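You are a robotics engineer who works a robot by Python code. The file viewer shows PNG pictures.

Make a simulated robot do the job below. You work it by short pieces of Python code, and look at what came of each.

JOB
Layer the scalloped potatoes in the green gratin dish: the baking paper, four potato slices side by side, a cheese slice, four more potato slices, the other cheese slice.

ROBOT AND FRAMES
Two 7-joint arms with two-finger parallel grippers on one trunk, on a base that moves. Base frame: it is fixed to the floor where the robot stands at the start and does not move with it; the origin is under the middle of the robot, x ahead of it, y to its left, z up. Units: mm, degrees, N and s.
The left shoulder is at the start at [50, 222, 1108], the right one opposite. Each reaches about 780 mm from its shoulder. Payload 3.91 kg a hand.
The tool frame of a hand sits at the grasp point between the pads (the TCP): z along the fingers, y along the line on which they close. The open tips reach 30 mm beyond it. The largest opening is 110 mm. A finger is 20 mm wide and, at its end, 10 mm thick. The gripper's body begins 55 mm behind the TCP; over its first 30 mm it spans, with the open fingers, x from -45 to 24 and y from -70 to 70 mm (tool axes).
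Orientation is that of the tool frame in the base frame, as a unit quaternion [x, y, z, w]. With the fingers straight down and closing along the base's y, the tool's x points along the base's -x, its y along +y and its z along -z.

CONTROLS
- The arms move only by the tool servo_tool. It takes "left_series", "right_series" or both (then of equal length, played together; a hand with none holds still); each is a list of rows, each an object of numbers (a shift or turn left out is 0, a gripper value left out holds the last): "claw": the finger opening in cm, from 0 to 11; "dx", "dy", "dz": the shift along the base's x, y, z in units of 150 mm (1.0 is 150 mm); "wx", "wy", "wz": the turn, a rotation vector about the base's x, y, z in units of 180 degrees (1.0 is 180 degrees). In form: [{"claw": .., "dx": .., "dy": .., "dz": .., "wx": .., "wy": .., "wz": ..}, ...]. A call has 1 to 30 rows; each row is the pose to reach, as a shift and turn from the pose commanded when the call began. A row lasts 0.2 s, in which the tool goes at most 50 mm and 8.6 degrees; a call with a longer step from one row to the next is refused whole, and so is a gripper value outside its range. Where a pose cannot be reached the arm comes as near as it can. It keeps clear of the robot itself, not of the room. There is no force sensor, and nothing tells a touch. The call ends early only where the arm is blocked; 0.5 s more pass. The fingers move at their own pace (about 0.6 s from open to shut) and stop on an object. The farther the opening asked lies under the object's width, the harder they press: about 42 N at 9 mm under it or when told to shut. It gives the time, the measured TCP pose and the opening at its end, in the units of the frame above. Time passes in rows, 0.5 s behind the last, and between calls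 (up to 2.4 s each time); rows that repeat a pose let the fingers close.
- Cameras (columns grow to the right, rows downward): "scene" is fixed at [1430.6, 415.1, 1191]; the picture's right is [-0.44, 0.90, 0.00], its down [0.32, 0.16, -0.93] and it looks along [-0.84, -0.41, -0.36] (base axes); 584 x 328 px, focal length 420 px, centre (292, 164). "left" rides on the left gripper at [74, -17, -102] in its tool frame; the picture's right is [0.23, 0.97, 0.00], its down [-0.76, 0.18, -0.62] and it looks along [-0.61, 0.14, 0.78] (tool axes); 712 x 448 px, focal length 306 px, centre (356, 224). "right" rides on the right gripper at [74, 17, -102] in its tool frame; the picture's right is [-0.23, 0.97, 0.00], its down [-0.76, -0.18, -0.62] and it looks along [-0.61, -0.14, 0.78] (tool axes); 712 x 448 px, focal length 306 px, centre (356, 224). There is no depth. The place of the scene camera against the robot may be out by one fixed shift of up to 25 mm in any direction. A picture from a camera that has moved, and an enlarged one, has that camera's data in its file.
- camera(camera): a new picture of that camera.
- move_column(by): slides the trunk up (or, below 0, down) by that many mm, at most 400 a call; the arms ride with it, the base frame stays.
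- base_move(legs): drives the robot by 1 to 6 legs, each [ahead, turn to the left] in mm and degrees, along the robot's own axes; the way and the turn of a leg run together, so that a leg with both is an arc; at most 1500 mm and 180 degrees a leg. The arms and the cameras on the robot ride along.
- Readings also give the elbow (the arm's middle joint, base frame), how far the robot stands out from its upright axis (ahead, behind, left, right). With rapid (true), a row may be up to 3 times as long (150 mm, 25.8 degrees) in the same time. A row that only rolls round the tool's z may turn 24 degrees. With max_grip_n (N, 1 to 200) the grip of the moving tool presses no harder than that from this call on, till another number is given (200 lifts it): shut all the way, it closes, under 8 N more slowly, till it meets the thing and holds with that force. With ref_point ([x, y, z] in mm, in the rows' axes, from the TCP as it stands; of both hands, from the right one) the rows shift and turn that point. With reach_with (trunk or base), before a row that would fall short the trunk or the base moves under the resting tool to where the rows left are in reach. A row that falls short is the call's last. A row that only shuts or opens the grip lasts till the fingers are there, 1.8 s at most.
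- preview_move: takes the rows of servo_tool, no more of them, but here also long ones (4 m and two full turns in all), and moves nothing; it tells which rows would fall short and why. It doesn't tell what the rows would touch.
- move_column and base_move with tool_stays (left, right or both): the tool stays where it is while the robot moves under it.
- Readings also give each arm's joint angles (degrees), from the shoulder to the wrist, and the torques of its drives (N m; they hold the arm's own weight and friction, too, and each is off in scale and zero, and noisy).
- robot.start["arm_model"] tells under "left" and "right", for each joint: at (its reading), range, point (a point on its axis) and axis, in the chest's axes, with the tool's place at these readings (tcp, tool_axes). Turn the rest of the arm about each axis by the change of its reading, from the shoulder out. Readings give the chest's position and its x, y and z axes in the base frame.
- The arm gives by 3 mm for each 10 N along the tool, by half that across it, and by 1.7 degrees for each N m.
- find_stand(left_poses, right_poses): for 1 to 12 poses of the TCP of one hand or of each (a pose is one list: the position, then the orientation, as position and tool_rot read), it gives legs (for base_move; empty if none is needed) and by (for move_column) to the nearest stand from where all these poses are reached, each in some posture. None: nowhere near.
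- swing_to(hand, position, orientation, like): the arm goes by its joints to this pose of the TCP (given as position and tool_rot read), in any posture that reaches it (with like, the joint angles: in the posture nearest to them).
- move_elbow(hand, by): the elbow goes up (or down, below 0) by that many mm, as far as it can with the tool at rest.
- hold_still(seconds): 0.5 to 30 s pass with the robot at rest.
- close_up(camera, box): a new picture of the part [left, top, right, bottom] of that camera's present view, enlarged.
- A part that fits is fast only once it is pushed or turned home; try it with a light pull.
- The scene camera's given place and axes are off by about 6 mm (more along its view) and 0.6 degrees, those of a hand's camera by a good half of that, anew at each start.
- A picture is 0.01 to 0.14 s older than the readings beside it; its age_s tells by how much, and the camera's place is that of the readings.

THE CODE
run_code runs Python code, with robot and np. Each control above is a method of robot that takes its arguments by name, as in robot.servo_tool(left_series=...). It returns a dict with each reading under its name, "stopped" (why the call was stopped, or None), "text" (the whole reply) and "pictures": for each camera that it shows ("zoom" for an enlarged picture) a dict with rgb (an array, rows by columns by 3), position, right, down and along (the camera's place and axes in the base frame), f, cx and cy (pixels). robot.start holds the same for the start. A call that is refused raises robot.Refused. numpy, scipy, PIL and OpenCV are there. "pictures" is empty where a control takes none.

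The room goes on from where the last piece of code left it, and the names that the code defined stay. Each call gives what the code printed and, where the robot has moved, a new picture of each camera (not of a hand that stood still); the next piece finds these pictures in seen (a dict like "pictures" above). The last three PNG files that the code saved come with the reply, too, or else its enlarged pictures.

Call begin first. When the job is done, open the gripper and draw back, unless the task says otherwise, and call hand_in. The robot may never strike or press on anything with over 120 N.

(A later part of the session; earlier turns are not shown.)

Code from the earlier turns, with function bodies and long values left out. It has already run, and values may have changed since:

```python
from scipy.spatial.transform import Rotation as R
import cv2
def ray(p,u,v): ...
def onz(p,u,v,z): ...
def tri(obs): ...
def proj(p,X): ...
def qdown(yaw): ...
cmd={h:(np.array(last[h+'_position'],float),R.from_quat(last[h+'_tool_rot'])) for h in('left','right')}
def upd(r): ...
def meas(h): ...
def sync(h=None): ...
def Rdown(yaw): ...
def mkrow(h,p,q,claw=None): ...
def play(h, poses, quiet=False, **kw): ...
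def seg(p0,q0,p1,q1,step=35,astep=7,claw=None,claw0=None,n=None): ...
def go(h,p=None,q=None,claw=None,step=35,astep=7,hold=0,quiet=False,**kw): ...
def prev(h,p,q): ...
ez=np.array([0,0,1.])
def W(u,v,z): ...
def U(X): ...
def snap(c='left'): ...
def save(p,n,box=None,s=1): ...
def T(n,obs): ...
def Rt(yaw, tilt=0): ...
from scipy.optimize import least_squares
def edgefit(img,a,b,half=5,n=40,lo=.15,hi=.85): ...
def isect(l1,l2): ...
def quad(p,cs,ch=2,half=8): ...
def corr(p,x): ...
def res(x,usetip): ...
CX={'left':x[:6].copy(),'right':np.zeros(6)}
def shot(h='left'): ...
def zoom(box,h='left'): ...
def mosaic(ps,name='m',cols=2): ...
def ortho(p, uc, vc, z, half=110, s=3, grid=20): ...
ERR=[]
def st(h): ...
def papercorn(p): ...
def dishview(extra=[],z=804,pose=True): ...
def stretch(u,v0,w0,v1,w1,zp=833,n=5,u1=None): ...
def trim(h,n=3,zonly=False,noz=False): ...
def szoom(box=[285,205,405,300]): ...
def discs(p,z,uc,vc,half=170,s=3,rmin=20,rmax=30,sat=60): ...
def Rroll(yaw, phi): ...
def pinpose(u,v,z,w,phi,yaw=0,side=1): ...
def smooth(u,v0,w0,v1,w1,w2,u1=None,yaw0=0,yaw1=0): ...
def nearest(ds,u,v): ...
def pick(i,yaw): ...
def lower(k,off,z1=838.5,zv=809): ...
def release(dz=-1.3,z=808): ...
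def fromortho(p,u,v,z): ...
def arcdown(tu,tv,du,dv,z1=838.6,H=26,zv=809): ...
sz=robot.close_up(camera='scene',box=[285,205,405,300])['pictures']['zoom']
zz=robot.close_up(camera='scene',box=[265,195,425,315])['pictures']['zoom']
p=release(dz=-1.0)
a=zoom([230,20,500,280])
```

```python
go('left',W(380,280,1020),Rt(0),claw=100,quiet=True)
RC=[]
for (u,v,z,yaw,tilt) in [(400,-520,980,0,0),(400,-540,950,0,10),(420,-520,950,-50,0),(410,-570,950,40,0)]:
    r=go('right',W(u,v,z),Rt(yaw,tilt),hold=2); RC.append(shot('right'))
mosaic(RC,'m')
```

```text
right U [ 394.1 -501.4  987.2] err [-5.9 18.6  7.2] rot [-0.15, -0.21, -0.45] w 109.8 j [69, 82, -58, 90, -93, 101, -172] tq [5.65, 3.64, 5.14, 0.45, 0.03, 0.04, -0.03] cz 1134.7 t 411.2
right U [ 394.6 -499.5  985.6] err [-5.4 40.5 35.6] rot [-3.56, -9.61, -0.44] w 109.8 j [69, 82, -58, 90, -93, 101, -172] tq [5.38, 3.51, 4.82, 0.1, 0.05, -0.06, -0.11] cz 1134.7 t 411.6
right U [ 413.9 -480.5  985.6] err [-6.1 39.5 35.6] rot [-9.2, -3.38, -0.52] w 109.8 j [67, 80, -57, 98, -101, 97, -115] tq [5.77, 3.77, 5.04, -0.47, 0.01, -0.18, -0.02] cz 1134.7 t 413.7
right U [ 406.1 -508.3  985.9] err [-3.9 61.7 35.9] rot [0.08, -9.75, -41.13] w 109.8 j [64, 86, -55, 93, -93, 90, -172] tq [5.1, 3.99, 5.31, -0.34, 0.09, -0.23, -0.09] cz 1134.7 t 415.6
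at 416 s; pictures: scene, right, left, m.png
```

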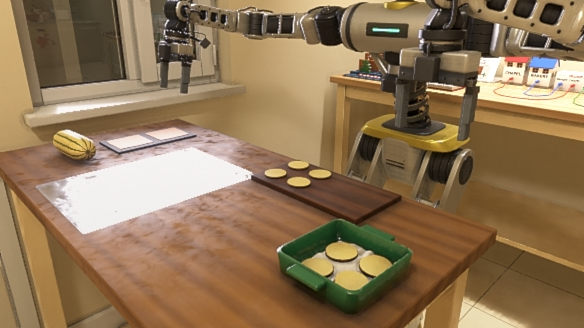

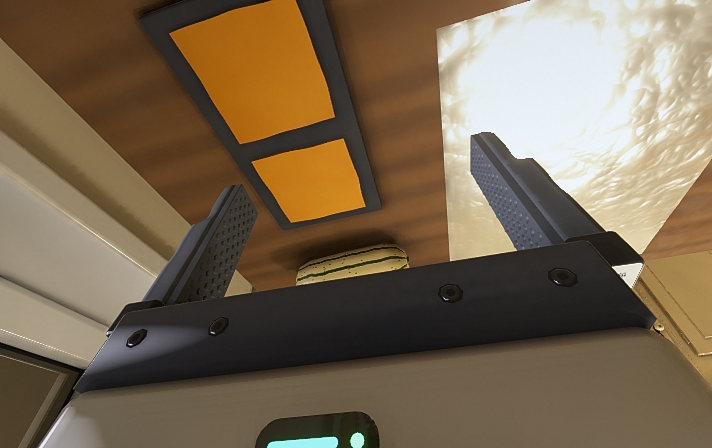

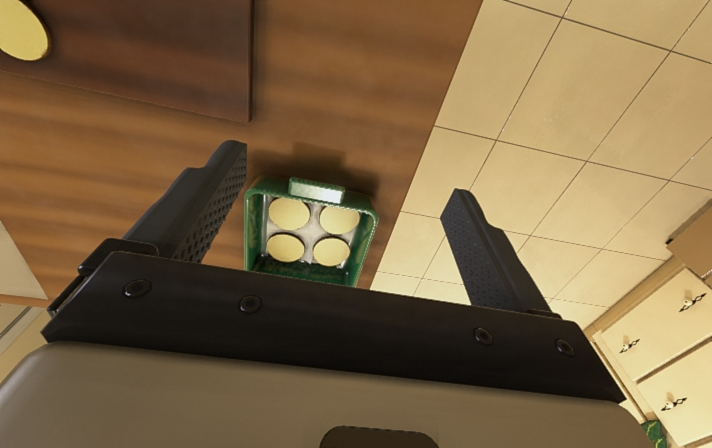

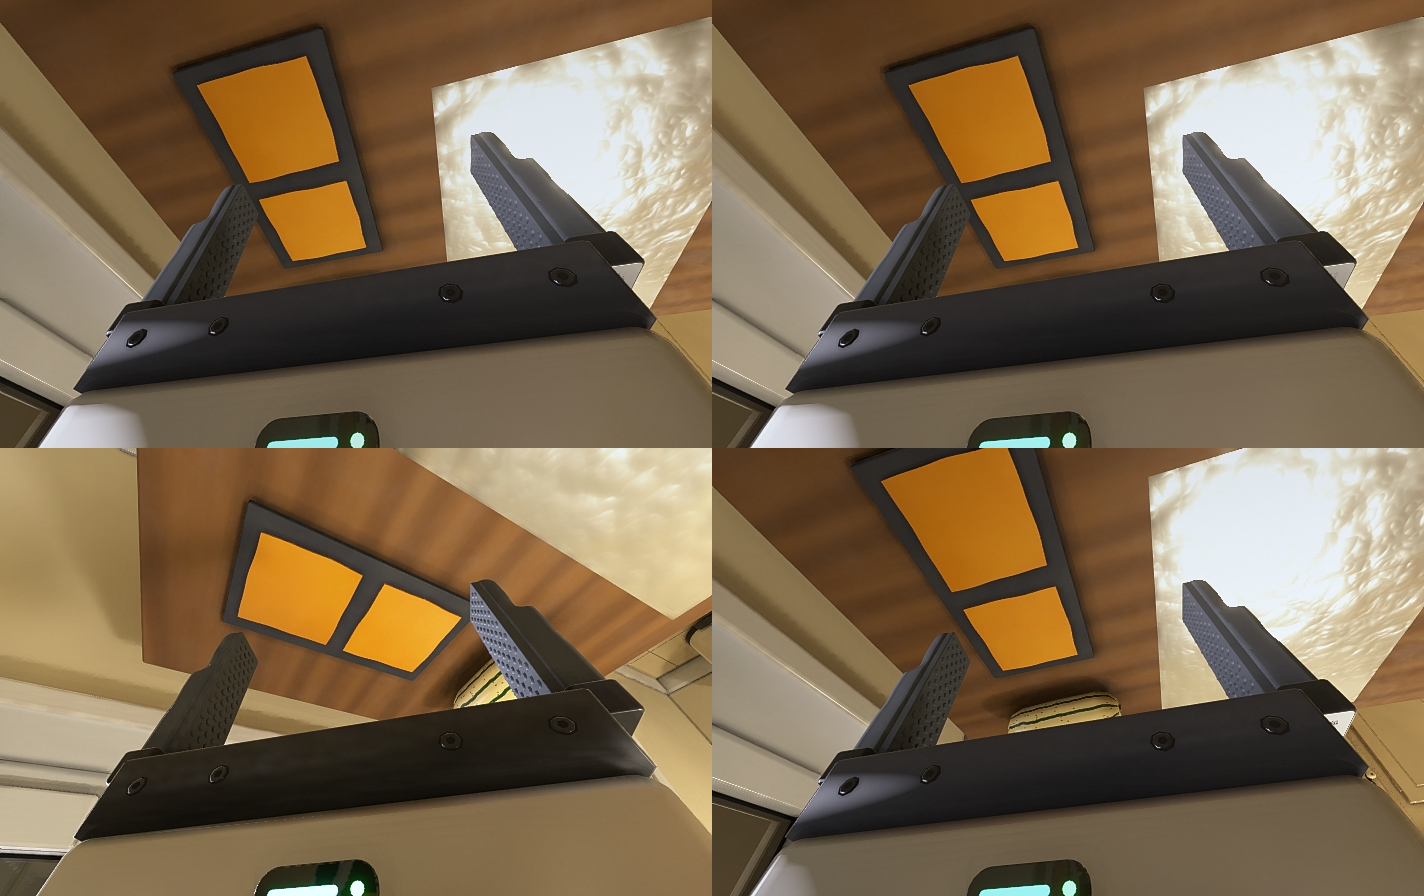

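```python
def play(h,poses,quiet=False,**kw):
    for i in range(0,len(poses),30):
        ch=poses[i:i+30]
        r=upd(robot.servo_tool(**{h+'_series':[mkrow(h,*x) for x in ch]},**kw))
        cmd[h]=(np.array(ch[-1][0],float),ch[-1][1])
        p,q=meas(h)
        if r['stopped'] or np.linalg.norm(p-cmd[h][0])>9 or np.degrees((q*cmd[h][1].inv()).magnitude())>2.5:
            print(r['text']); st(h); sync(h); raise RuntimeError('fell short or stopped')
    if not quiet: st(h)
    return r
sync('right')
for (u,v,z,yaw,tilt) in [(440,-500,960,-90,0),(450,-540,940,-90,10),(480,-540,960,-135,0),(440,-560,930,-45,0),(410,-560,900,-90,0)]:
    r=go('right',W(u,v,z),Rt(yaw,tilt),hold=2); RC.append(shot('right'))
mosaic(RC[4:],'m')
```

```text
right U [ 442.5 -498.5  961.3] err [2.5 1.5 1.3] rot [-0.17, 0.44, 0.07] w 109.8 j [74, 72, -64, 78, -98, 100, -86] tq [6.99, 2.47, 5.19, 0.84, 0.05, -0.11, -0.15] cz 1131.0 t 418.6
right U [ 453.1 -538.   940.6] err [3.1 2.  0.6] rot [-0.15, 0.35, 0.2] w 109.8 j [73, 67, -63, 58, -92, 98, -101] tq [7.3, 3.06, 4.09, 1.26, 0.15, -0.08, -0.03] cz 1131.1 t 419.6
right U [ 482.6 -539.8  959.9] err [ 2.6  0.2 -0.1] rot [-0.08, 0.34, -0.01] w 109.8 j [78, 62, -64, 56, -104, 100, -53] tq [8.47, 1.13, 4.3, 1.01, 0.13, 0.02, -0.15] cz 1131.1 t 421.6
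right U [ 441.8 -559.5  928.7] err [ 1.8  0.5 -1.3] rot [-0.25, 0.03, 0.02] w 109.8 j [72, 71, -66, 65, -98, 94, -143] tq [7.21, 2.92, 4.59, 0.56, 0.02, 0.07, -0.02] cz 1131.1 t 424.6
right U [ 411.5 -560.1  900.2] err [ 1.5 -0.1  0.2] rot [-0.29, 0.22, -0.09] w 109.8 j [64, 78, -65, 73, -96, 88, -96] tq [6.56, 4.07, 4.9, -0.24, 0.06, 0.07, -0.12] cz 1131.1 t 426.6
at 427 s; pictures: scene, right, m.png
```

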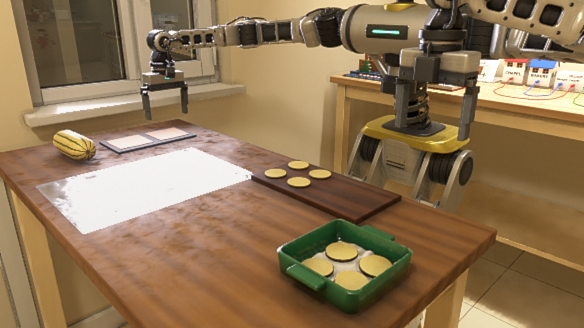

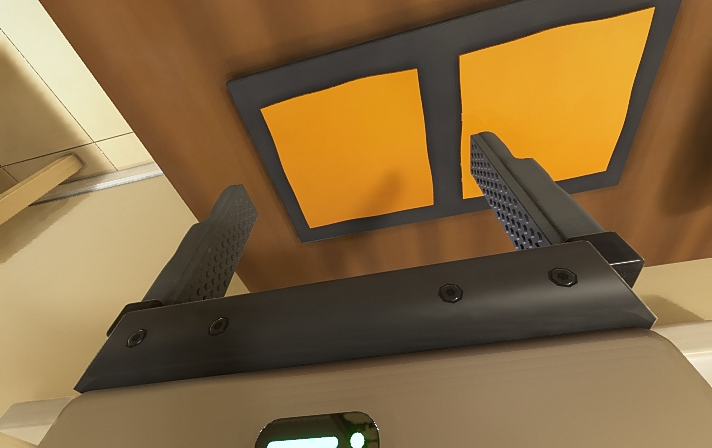

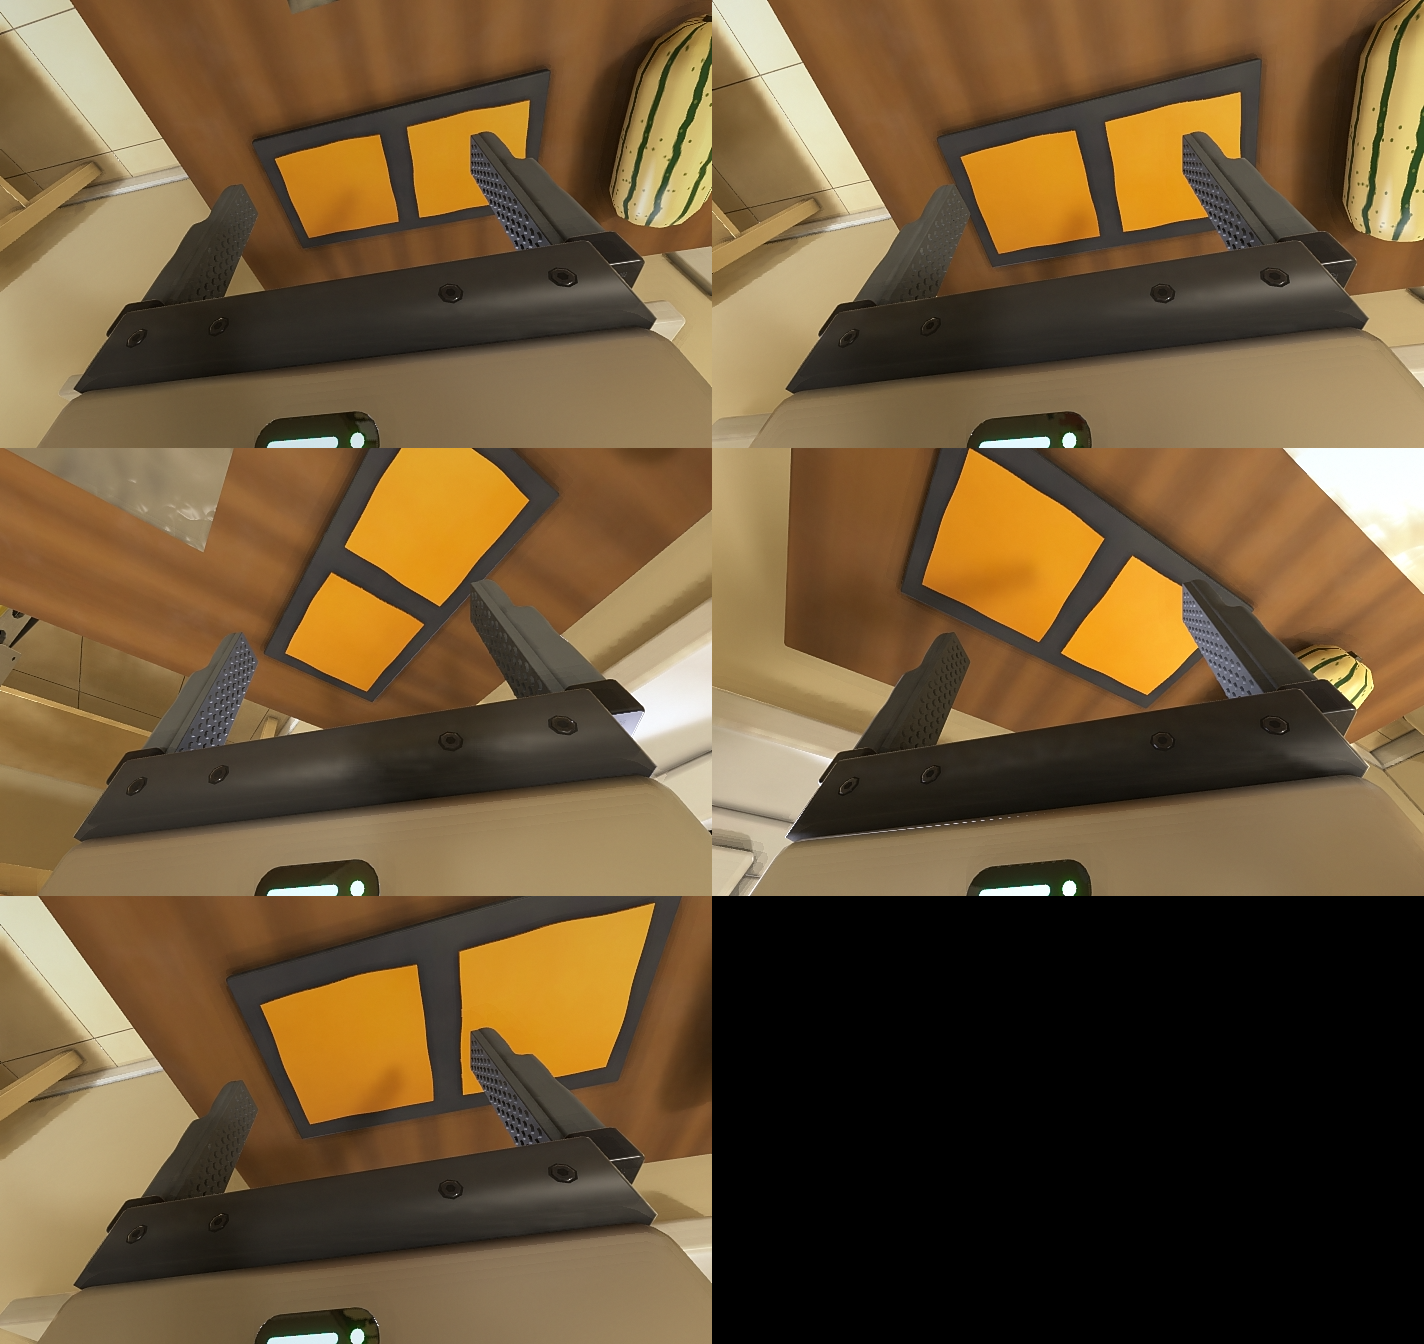

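```python
trim('right',5)
p=RC[8]
guess=[onz(p,*uv,807) for uv in [(261,109),(417,69),(434,205),(311,228),(459,55),(655,7),(607,170),(463,198)]]
print([U(g) for g in guess])
def cheesemask(im):
    im=np.array(im,float); return np.clip(((im[...,0]-im[...,2])-60)/90,0,1)
def findcorner(p,X,cen):
    uv=proj(p,X); c=proj(p,cen)
    if not(12<uv[0]<700 and 12<uv[1]<436): return None
    m=cheesemask(p['rgb']); S_=6; x0,y0=int(uv[0])-11,int(uv[1])-11
    sub=cv2.resize(m[y0:y0+23,x0:x0+23],None,fx=S_,fy=S_,interpolation=cv2.INTER_CUBIC)
    ys,xs=np.nonzero(sub>.5)
    if len(xs)<100: return None
    P=np.c_[x0+(xs+.5)/S_,y0+(ys+.5)/S_]; d=(uv-c)/np.linalg.norm(uv-c); k=(P@d).argmax(); return P[k]+d*.4
cens=[np.mean(guess[:4],0)]*4+[np.mean(guess[4:],0)]*4
ob=[(j,i,findcorner(p,guess[i],cens[i])) for j,p in enumerate(RC) for i in range(8)]
ob=[o for o in ob if o[2] is not None]
za=robot.close_up(camera='right',box=[200,160,300,240])['pictures']['zoom']; zb=robot.close_up(camera='right',box=[440,110,540,190])['pictures']['zoom']
def resR(x):
    r=[]
    for j,i,uv in ob: r+=list(proj(corr(RC[j],x),[x[6+2*i],x[7+2*i],x[22]])-uv)
    r+=list(x[:3]/3.)+list(x[3:6]/.35); return np.array(r)
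x0=np.r_[np.zeros(6),np.array(guess)[:,:2].ravel(),807]
s=least_squares(resR,x0,loss='cauchy'); xr=s.x
print(np.round(xr[:6],2).tolist(),xr[22],np.median(np.abs(s.fun)),len(ob))
CH=np.array([U([xr[6+2*i],xr[7+2*i],xr[22]]) for i in range(8)]); print(CH)
tp,tq=RC[8]['tcp']
for y in (-55,55):
  for x_ in (-9.6,9.6): print(x_,y,proj(corr(za if y<0 else zb,xr),tp+tq.apply([x_,y,30])))
```

```text
trim [2.3 0.8 0.1]
[array([ 356.7, -533.8,  807. ]), array([ 453.6, -533.1,  807. ]), array([ 456.2, -632.1,  807. ]), array([ 356.4, -632.5,  807. ]), array([ 477.2, -531.3,  807. ]), array([ 575.9, -531.8,  807. ]), array([ 577.7, -629.2,  807. ]), array([ 478.1, -630.5,  807. ])]
[3.42, -1.72, 0.34, 0.22, -0.6, 0.04] 804.341642496086 0.36450779160592006 65
[[ 358.3 -532.5  804.3]
 [ 455.4 -532.   804.3]
 [ 457.3 -630.4  804.3]
 [ 357.  -630.8  804.3]
 [ 479.7 -530.8  804.3]
 [ 577.5 -531.4  804.3]
 [ 578.1 -629.1  804.3]
 [ 479.6 -630.4  804.3]]
-9.6 -55 [394.1 337.3]
9.6 -55 [301.3 170.3]
-9.6 55 [236.  386.6]
9.6 55 [233.  179.3]
at 427 s; pictures: 537_zoom.png, 538_zoom.png
```

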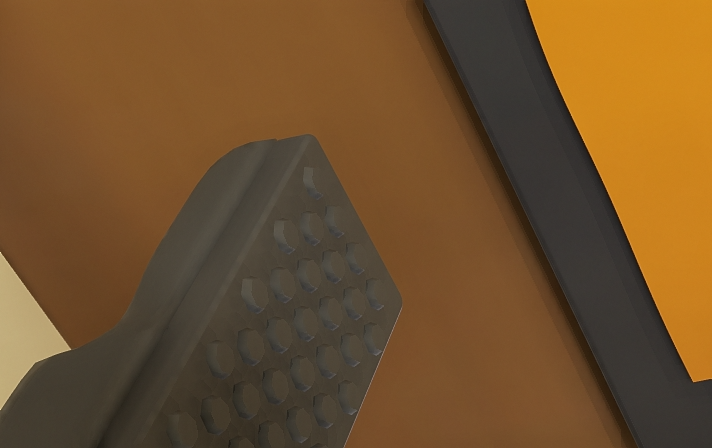

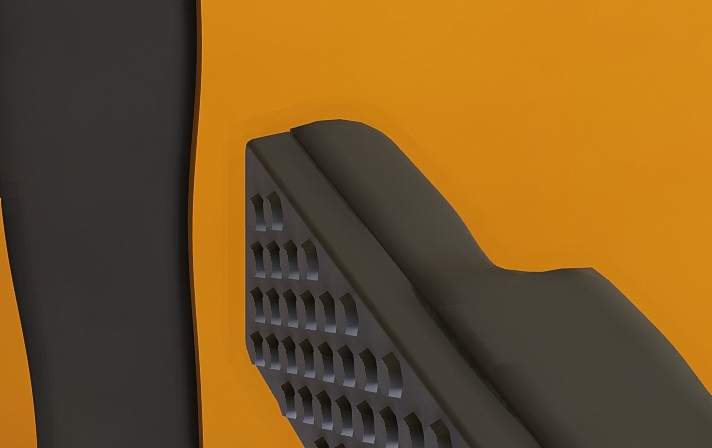

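```python
def unz(z,uv): # zoom px -> full px
    o,d=ray(z,*uv); q=dict(z); q.update(f=306.2,cx=356,cy=224); q['along'],q['right'],q['down']=[np.array(raw[k]) for k in('along','right','down')]; return proj(q,o+d*100)
raw=snap('right')
tipR=[((-9.6,-55),unz(za,(403,301))),((9.6,-55),unz(za,(313,133))),((-9.6,55),unz(zb,(246,348))),((9.6,55),unz(zb,(246,140)))]
print(tipR)
def resR2(x):
    r=list(resR(x))
    for p in RC:
        q=corr(p,x);tp,tq=p['tcp']
        for (xx,yy),uv in tipR: r+=list((proj(q,tp+tq.apply([xx,yy,30.]))-uv)*.35)
    return np.array(r)
s=least_squares(resR2,xr,loss='cauchy'); xr=s.x
print(np.round(xr[:6],2).tolist(),xr[22],np.median(np.abs(s.fun[:130])),s.fun[-8:]/.35)
CH=np.array([U([xr[6+2*i],xr[7+2*i],xr[22]]) for i in range(8)]); print(CH, CH[:4].mean(0),CH[4:].mean(0))
CX['right']=xr[:6].copy()
p=shot('right'); mosaic([ortho(p,467,-581,xr[22],half=140,s=3)],'o',1)
z=robot.close_up(camera='scene',box=[95,115,200,165])
mosaic([z['pictures']['zoom'],zoom([220,40,460,240],'right')],'z')
```

```text
[((-9.6, -55), array([258.4, 213.7])), ((9.6, -55), array([242.4, 183.7])), ((-9.6, 55), array([470.3, 172.1])), ((9.6, 55), array([470.3, 135. ]))]
[1.09, 0.88, -1.01, 0.43, -0.23, 0.07] 806.3879228620556 0.5386934020111482 [ 1.4  2.9  1.4  2.9 -0.3  3.2 -0.5  3.4]
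[[ 357.8 -533.   806.4]
 [ 454.7 -532.3  806.4]
 [ 456.9 -630.6  806.4]
 [ 357.  -631.1  806.4]
 [ 479.1 -531.1  806.4]
 [ 577.4 -531.4  806.4]
 [ 577.9 -629.   806.4]
 [ 479.2 -630.6  806.4]] [ 406.6 -581.7  806.4] [ 528.4 -580.5  806.4]
at 427 s; pictures: o.png, z.png
```

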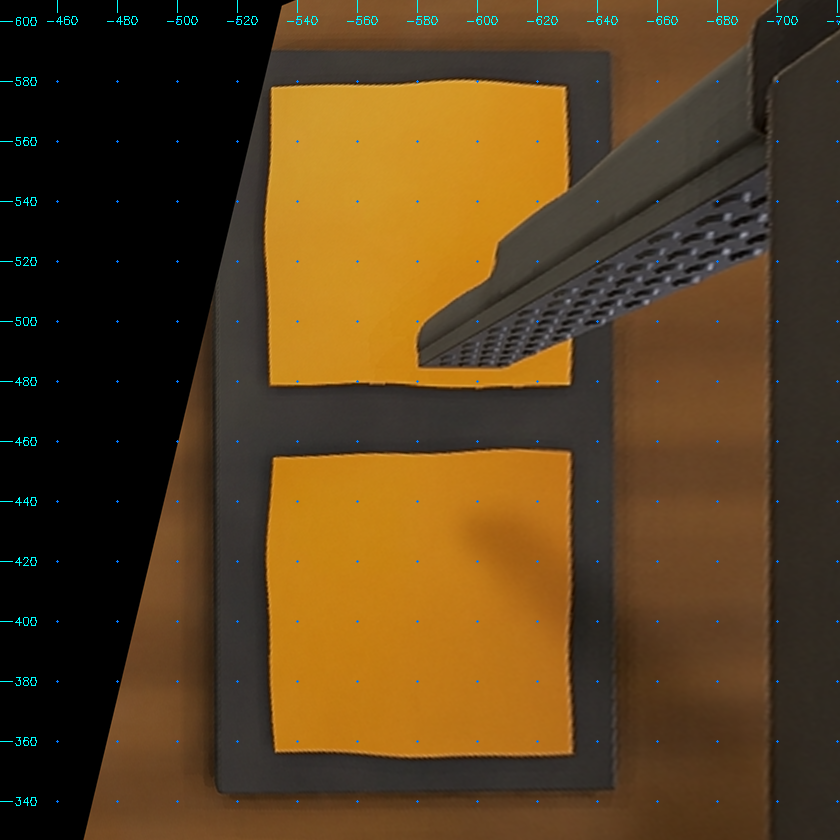

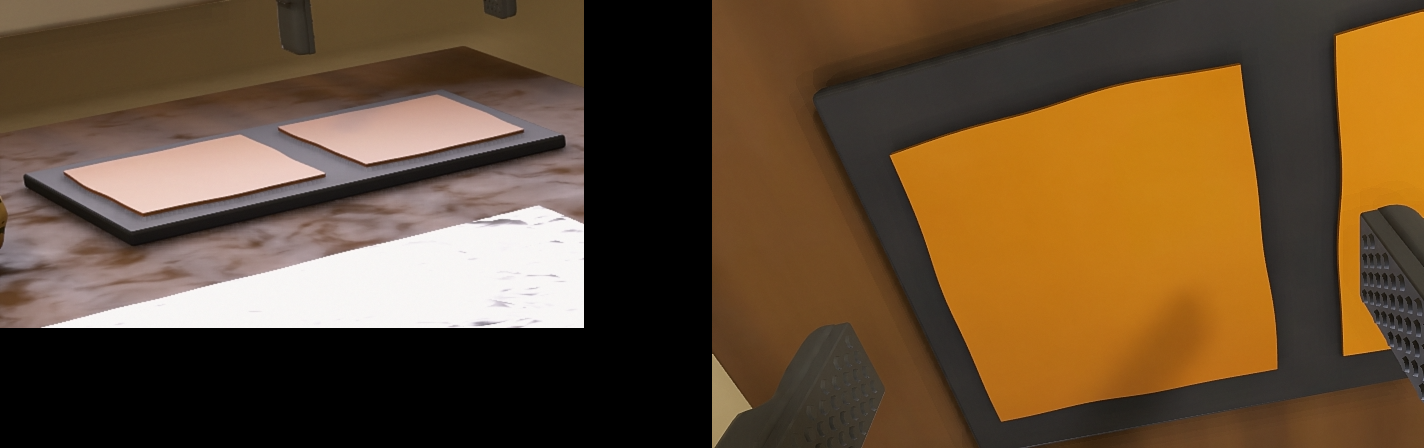

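```python
def cview(h='right',uc=406.5,vc=-581.5,z=807.5):
    p=shot(h); o=ortho(p,uc,vc,z,half=80,s=3.5); s0=robot.close_up(camera='scene',box=[115,100,205,155])['pictures']['zoom']['rgb']; return p,o,s0
cu,cv_=406.5,-581.5
go('right',W(cu,cv_,870),Rt(-90),claw=60,step=12,hold=2)
go('right',W(cu,cv_,846),step=6,hold=1)
for zz in (843,841,839.5,838,837,836,835,834,833):
    go('right',W(cu,cv_,zz),hold=1)
    if U(meas('right')[0])[2]-zz>2.2: break
```

```text
right U [ 406.3 -581.8  870.3] err [-0.2 -0.3  0.3] rot [-0.29, 0.22, -0.09] w 59.8 j [61, 77, -66, 68, -94, 83, -100] tq [6.26, 5.45, 4.56, 0.32, 0.01, -0.04, -0.01] cz 1131.1 t 427.9
right U [ 406.6 -580.5  846.5] err [0.1 1.  0.5] rot [-0.29, 0.22, -0.09] w 59.8 j [58, 76, -67, 66, -94, 80, -101] tq [6.15, 5.86, 4.45, 0.12, 0.1, -0.1, -0.02] cz 1131.1 t 429.1
right U [ 406.6 -581.7  843.4] err [ 0.1 -0.2  0.4] rot [-0.45, 0.24, -0.09] w 59.8 j [58, 76, -67, 66, -94, 79, -101] tq [5.98, 5.74, 4.44, 0.12, 0.1, -0.09, -0.03] cz 1131.1 t 429.8
right U [ 406.6 -582.3  840.6] err [ 0.1 -0.8 -0.4] rot [-0.29, 0.22, -0.09] w 59.8 j [58, 75, -67, 66, -94, 79, -101] tq [5.94, 5.05, 4.35, -0.34, 0.07, -0.07, -0.11] cz 1131.1 t 430.3
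right U [ 406.1 -580.9  840.6] err [-0.4  0.6  1.1] rot [-0.55, 0.18, -0.09] w 59.9 j [58, 75, -67, 66, -94, 79, -101] tq [5.42, 5.3, 4.0, -0.08, 0.12, -0.13, -0.08] cz 1131.2 t 430.8
right U [ 406.1 -581.   840.5] err [-0.4  0.5  2.5] rot [-0.48, 0.08, -0.09] w 59.9 j [58, 75, -67, 65, -94, 79, -101] tq [4.63, 3.89, 3.37, -0.76, 0.06, -0.35, -0.12] cz 1131.2 t 431.3
at 431 s; pictures: scene, right
```

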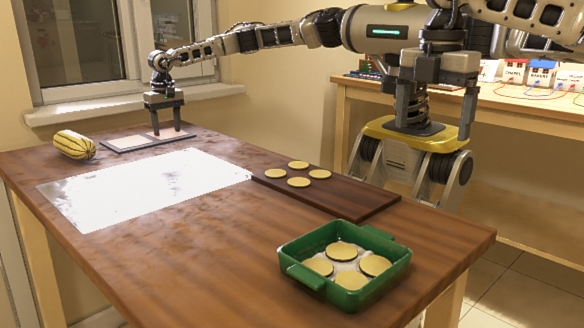

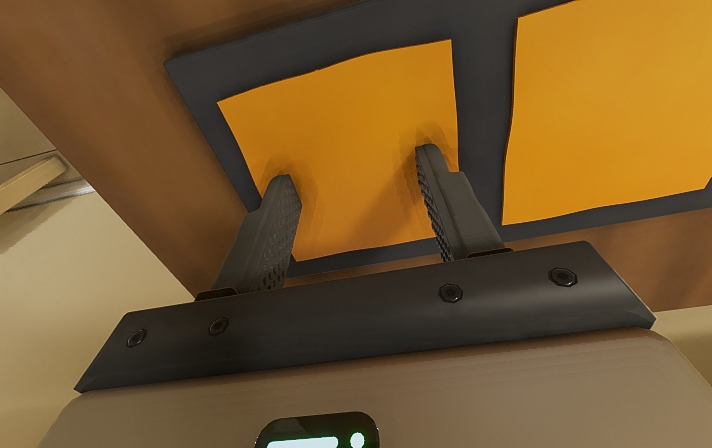

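```python
def trimrot(h,n=5):
    e=np.mean([x[2] for x in ERR if x[0]==h][-n:],axis=0); cmd[h]=(cmd[h][0],R.from_rotvec(np.radians(e))*cmd[h][1]); print('trimrot',e)
trimrot('right',6)
go('right',W(cu,cv_,838.3),Rt(-90),hold=1)
p0,q0=cmd['right']
play('right',[(p0,q0,w) for w in (56,52,47,42)])
p,o,s0=cview(); mosaic([s0],'z',1)
```

```text
trimrot [-0.4  0.2 -0.1]
right U [ 406.  -581.5  840.5] err [-0.5  0.   2.2] rot [0.2, -0.28, -0.09] w 59.9 j [58, 75, -67, 65, -93, 79, -102] tq [5.09, 5.21, 3.74, -1.05, -0.06, 0.03, -0.15] cz 1131.1 t 431.8
right U [ 406.3 -582.7  839.3] err [-0.2 -1.2  1. ] rot [0.09, 0.07, 0.0] w 41.3 j [58, 75, -67, 65, -93, 79, -102] tq [5.25, 5.04, 3.68, -0.13, 0.02, -0.18, -0.04] cz 1131.1 t 433.6
at 434 s; pictures: scene, right, z.png
```

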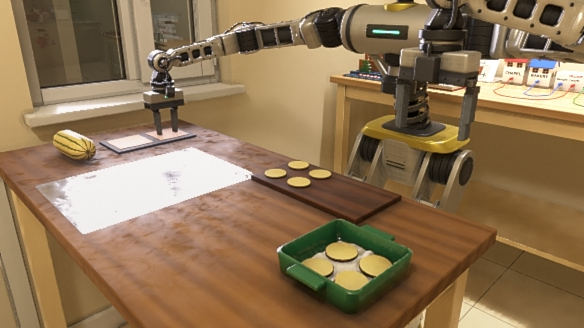

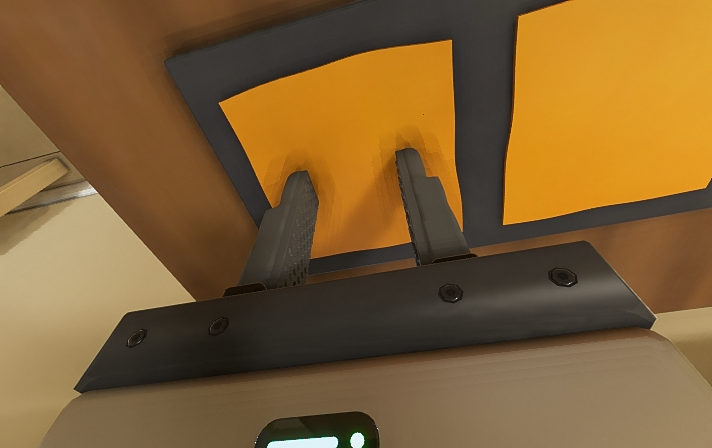

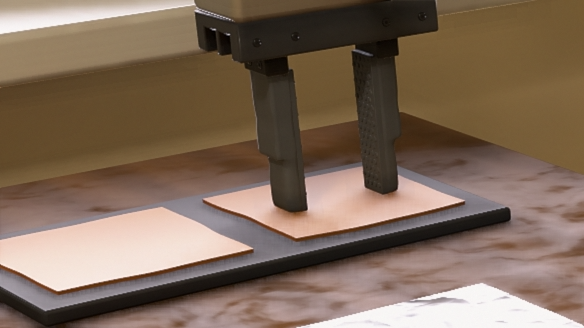

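```python
go('right',W(cu,cv_,848),step=4,quiet=True)
go('right',W(cu,cv_,848),claw=70,hold=1,quiet=True)
go('right',W(cu,cv_,835),step=3,hold=1)
p0,q0=cmd['right']
play('right',[(p0,q0,w) for w in (66,62,58,54)])
p,o,s0=cview(); mosaic([s0],'z',1)
```

```text
right U [ 407.8 -581.2  839.7] err [1.3 0.3 4.7] rot [0.16, -0.03, 0.0] w 70.1 j [58, 75, -67, 65, -94, 79, -102] tq [4.06, 3.82, 2.59, -1.06, -0.11, -0.05, -0.12] cz 1130.3 t 436.7
right U [ 406.7 -581.5  839.6] err [ 0.2 -0.   4.6] rot [0.0, -0.0, 0.07] w 54.6 j [58, 75, -67, 65, -94, 79, -102] tq [4.07, 3.81, 2.74, -0.06, 0.11, -0.47, -0.09] cz 1130.1 t 438.5
at 439 s; pictures: scene, right, z.png
```

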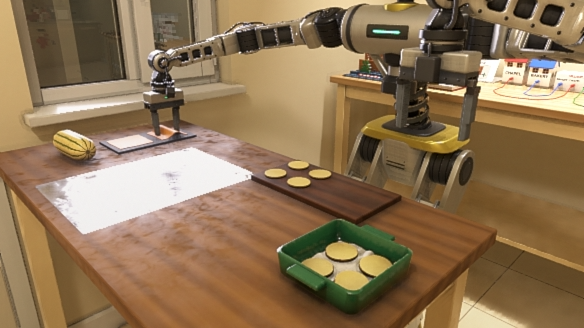

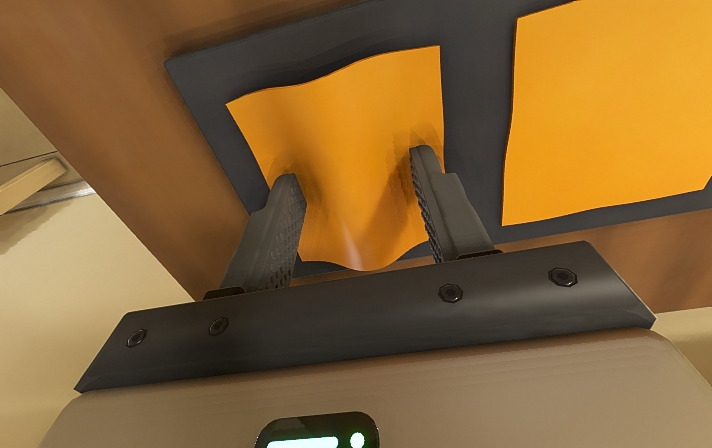

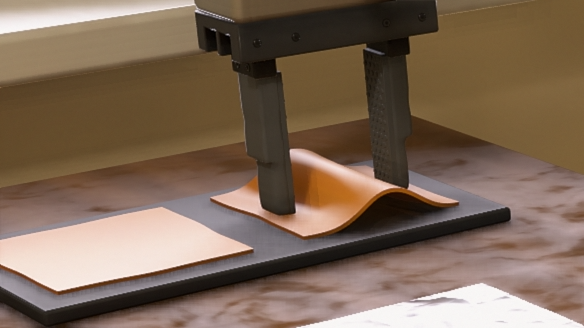

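```python
p0,q0=cmd['right']
play('right',[(p0,q0,w) for w in (49,44,39,34,30,26,22)])
p,o,s0=cview(); mosaic([s0],'z',1)
```

```text
right U [ 406.6 -581.8  839.6] err [ 0.1 -0.3  4.6] rot [0.2, -0.28, -0.09] w 22.7 j [57, 75, -67, 65, -93, 79, -102] tq [3.63, 4.04, 2.31, -0.21, 0.04, 0.06, -0.06] cz 1130.1 t 441.5
at 442 s; pictures: scene, right, z.png
```

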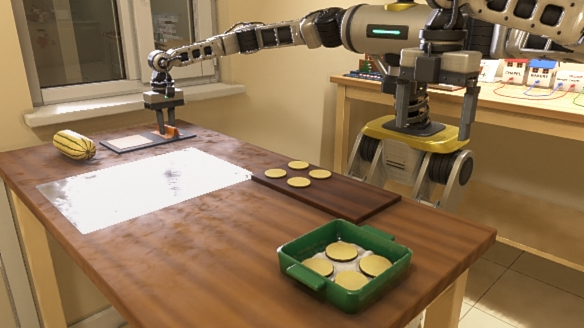

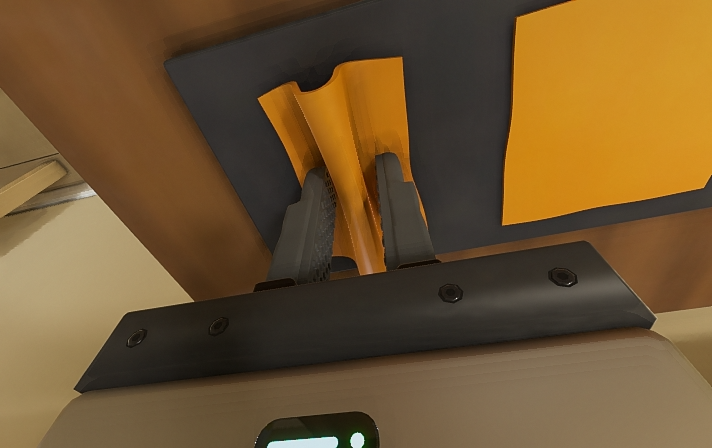

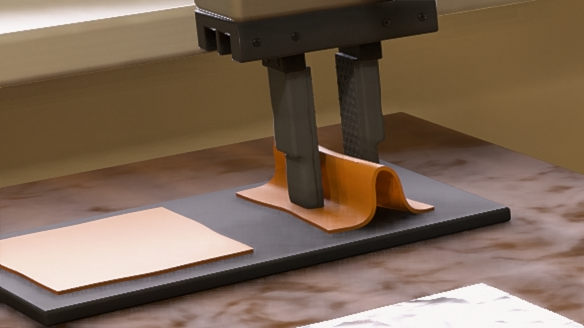

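```python
p0,q0=cmd['right']
play('right',[(p0,q0,w) for w in (18,14)]+[(p0+ez*2,q0,9),(p0+ez*2,q0,9)])
p,o,s0=cview()
go('right',W(cu,cv_,855),step=3,hold=3)
p2,o,s1=cview(); mosaic([s0,s1,p,p2],'z',2)
```

```text
right U [ 406.9 -581.5  839.7] err [0.4 0.  2.7] rot [-0.19, -0.13, 0.0] w 9.6 j [57, 75, -67, 65, -94, 79, -101] tq [3.9, 4.83, 2.57, -0.42, 0.09, 0.22, -0.08] cz 1130.1 t 442.9
right U [ 406.6 -582.4  854.2] err [ 0.1 -0.9 -0.8] rot [-0.13, 0.19, 0.0] w 9.0 j [60, 76, -68, 66, -94, 80, -101] tq [5.91, 5.47, 4.59, -0.37, 0.07, -0.02, -0.06] cz 1133.8 t 444.8
at 445 s; pictures: scene, right, z.png
```

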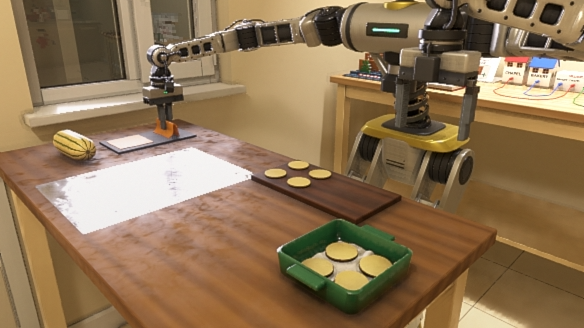

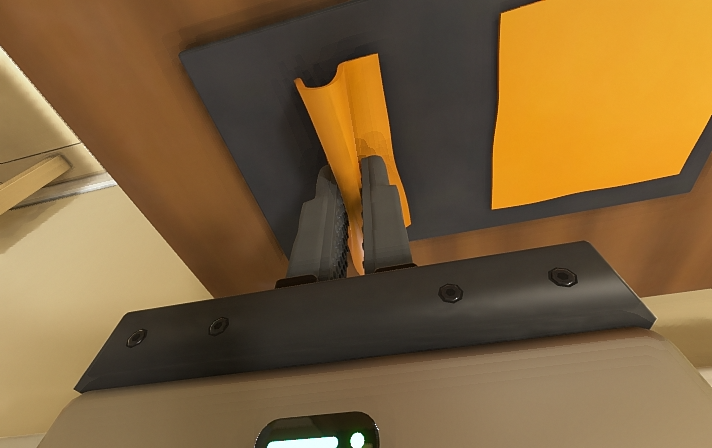

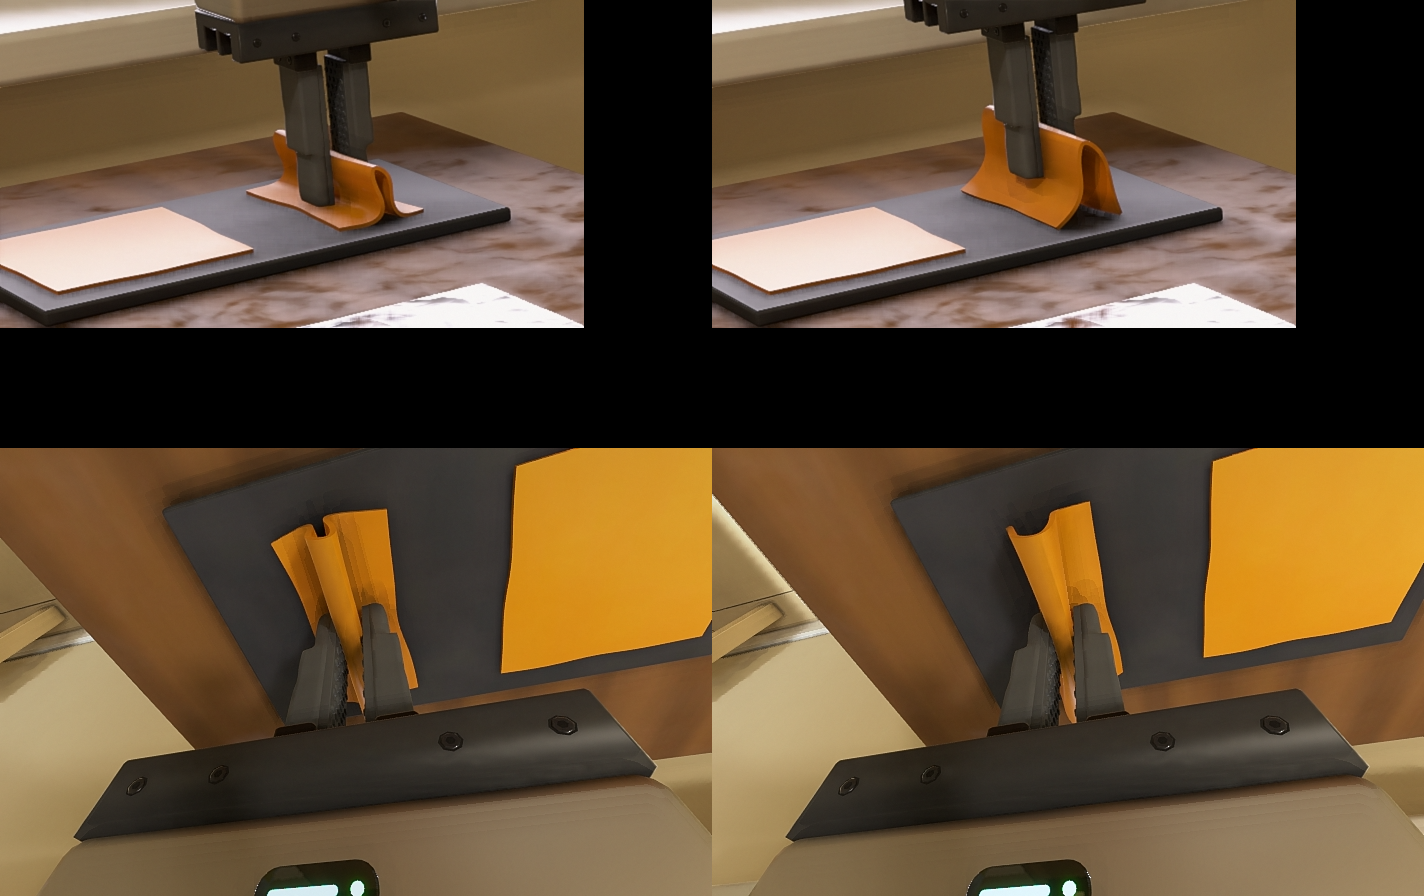

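```python
go('right',W(cu,cv_,868),step=4,hold=10)
p1,o,s0=cview()
go('right',W(cu,cv_,852),step=3,hold=1)
p2,o,s1=cview()
p0,q0=cmd['right']
play('right',[(p0,q0,w) for w in (14,20,28,36)])
p3,o,s2=cview()
play('right',[(p0,q0,w) for w in (46,58,70,85,100)])
p4,o,s3=cview()
mosaic([s0,s1,s2,s3],'z',2); mosaic([p1,p2,p3,p4],'m',2)
```

```text
right U [ 406.6 -581.9  867.5] err [ 0.1 -0.4 -0.5] rot [-0.13, 0.19, 0.0] w 9.0 j [61, 77, -67, 67, -94, 82, -101] tq [6.27, 5.22, 4.7, -0.23, 0.06, -0.01, -0.09] cz 1133.8 t 447.7
right U [ 405.7 -581.8  850.5] err [-0.8 -0.3 -1.5] rot [-0.1, 0.35, 0.0] w 9.0 j [59, 76, -68, 66, -94, 80, -101] tq [5.92, 5.04, 4.48, -0.29, 0.07, -0.08, -0.09] cz 1133.8 t 449.2
right U [ 406.3 -582.1  850.5] err [-0.2 -0.6 -1.5] rot [-0.1, 0.35, 0.0] w 36.1 j [59, 76, -68, 66, -94, 80, -101] tq [6.31, 5.09, 4.64, -0.13, 0.05, -0.03, -0.06] cz 1133.8 t 451.0
right U [ 406.3 -582.1  850.5] err [-0.2 -0.6 -1.5] rot [-0.1, 0.35, 0.0] w 100.2 j [59, 76, -68, 66, -94, 80, -101] tq [6.17, 5.52, 4.49, -0.15, 0.08, -0.03, -0.08] cz 1133.8 t 453.3
at 453 s; pictures: scene, right, z.png, m.png
```

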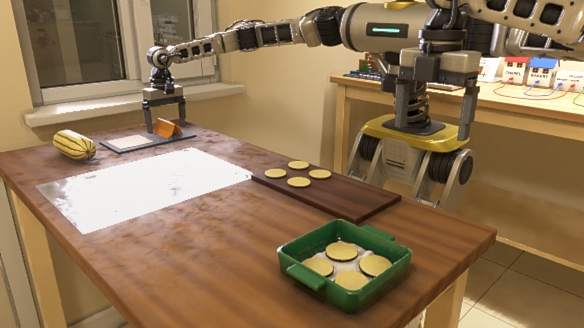

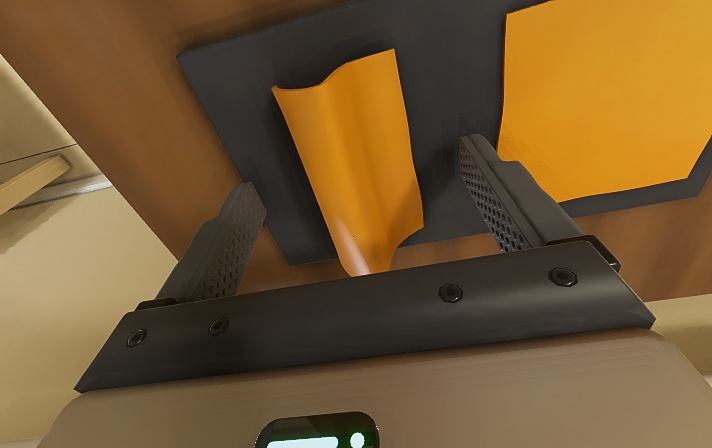

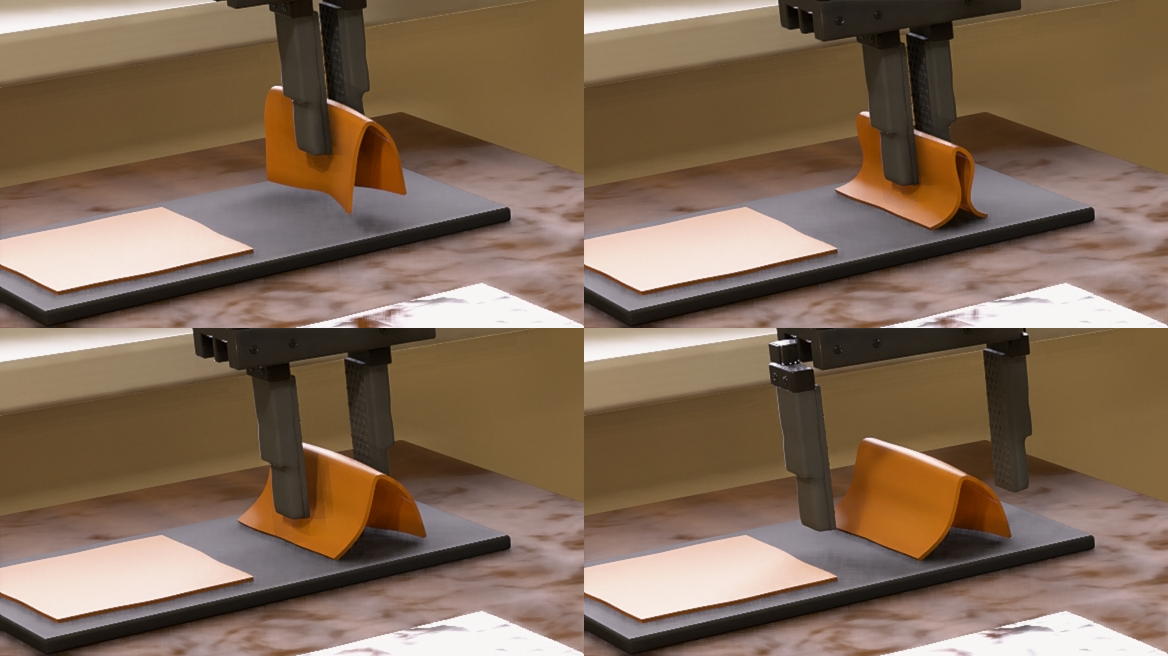

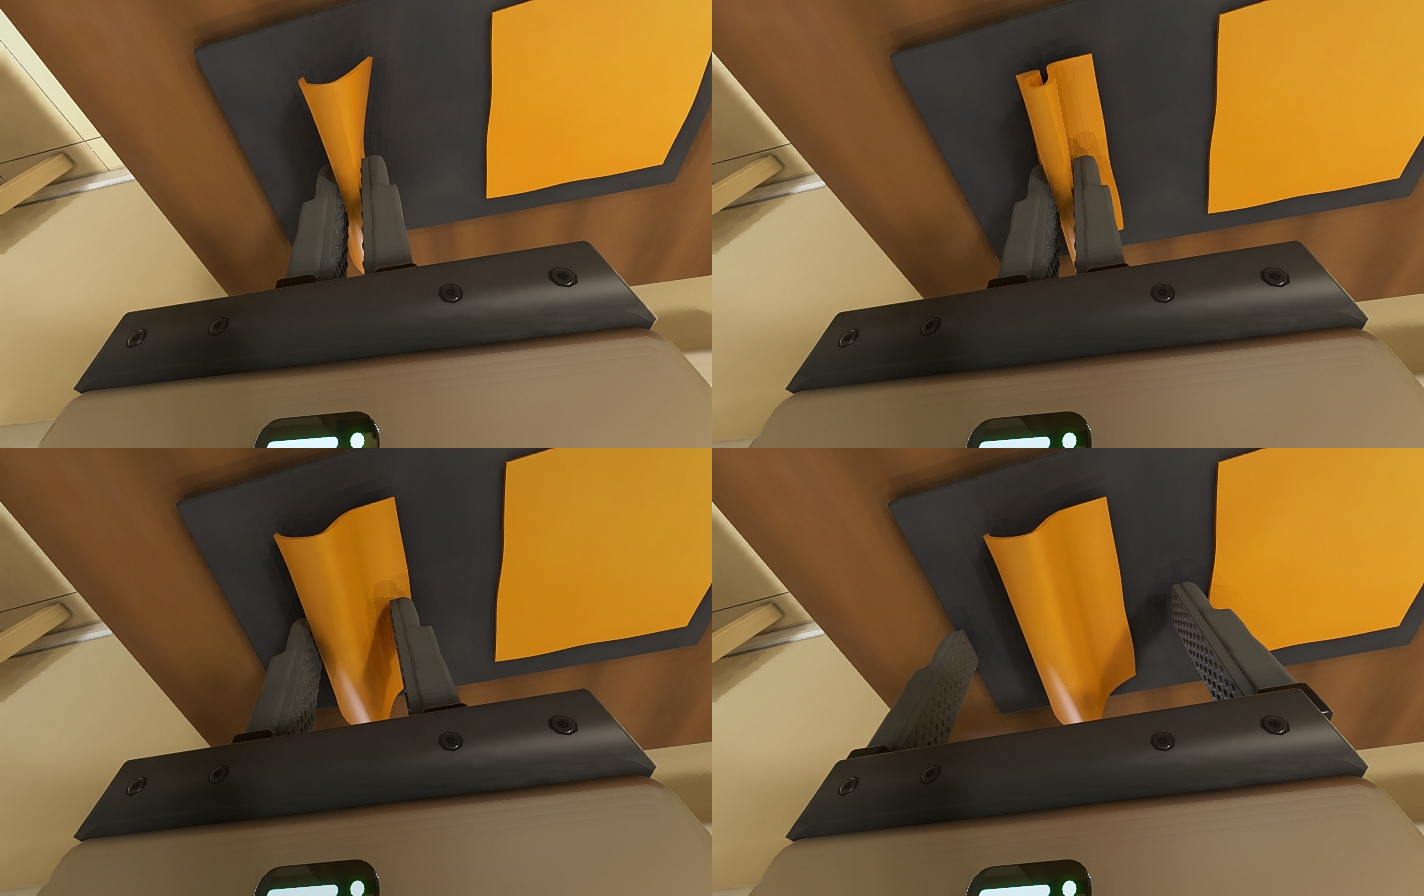

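```python
go('right',W(cu,cv_,895),step=10,hold=1)
pA=shot('right')
go('right',W(cu,cv_,895),claw=0,hold=2,quiet=True)
z=robot.close_up(camera='scene',box=[115,100,205,155])['pictures']['zoom']
mosaic([ortho(pA,cu,cv_,808,half=80,s=3.5),ortho(pA,cu,cv_,840,half=80,s=3.5)],'o'); mosaic([z],'z',1)
```

```text
right U [ 406.  -581.2  895. ] err [-0.5  0.3  0. ] rot [-0.13, 0.19, 0.0] w 100.2 j [63, 78, -65, 68, -95, 87, -100] tq [5.99, 4.34, 4.59, -0.32, 0.08, -0.08, -0.11] cz 1133.8 t 454.8
at 456 s; pictures: scene, right, o.png, z.png
```

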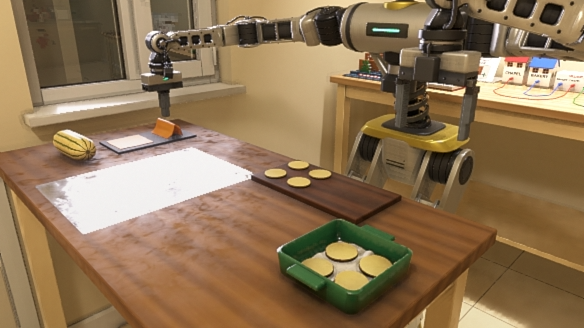

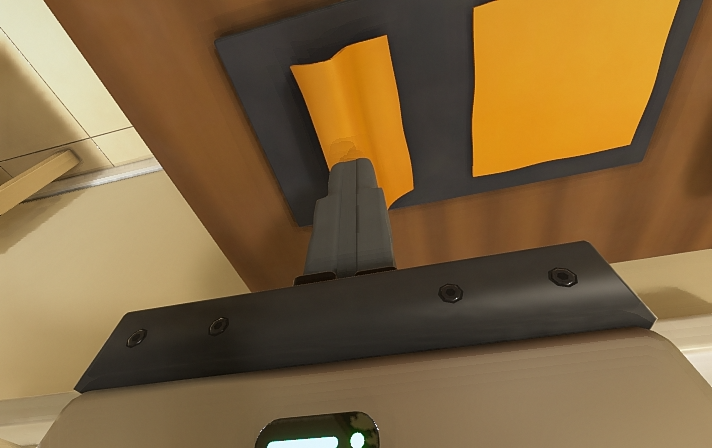

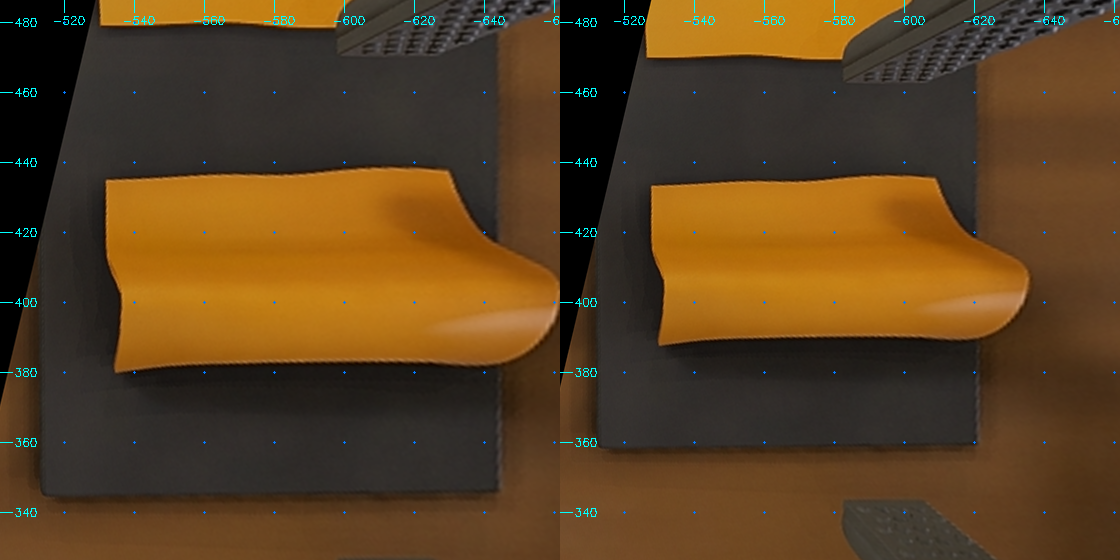

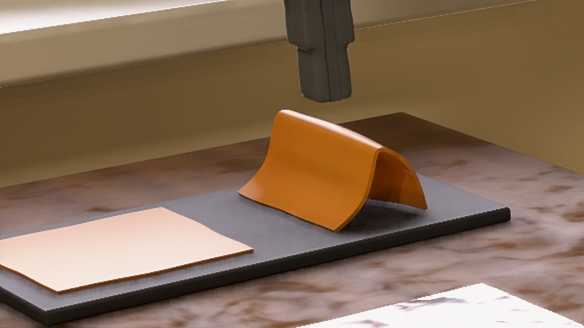

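```python
go('right',W(403,cv_,878),step=6,quiet=True)
ss=[];ps=[]
for uu,zz in ((406,868),(408,862),(409,856)):
    go('right',W(uu,cv_,zz),step=2,hold=1,quiet=True); p,o,s0=cview(); ss.append(s0); ps.append(o)
mosaic(ss,'z',3); mosaic(ps,'o',3)
```

```text
at 461 s; pictures: scene, right, z.png, o.png
```

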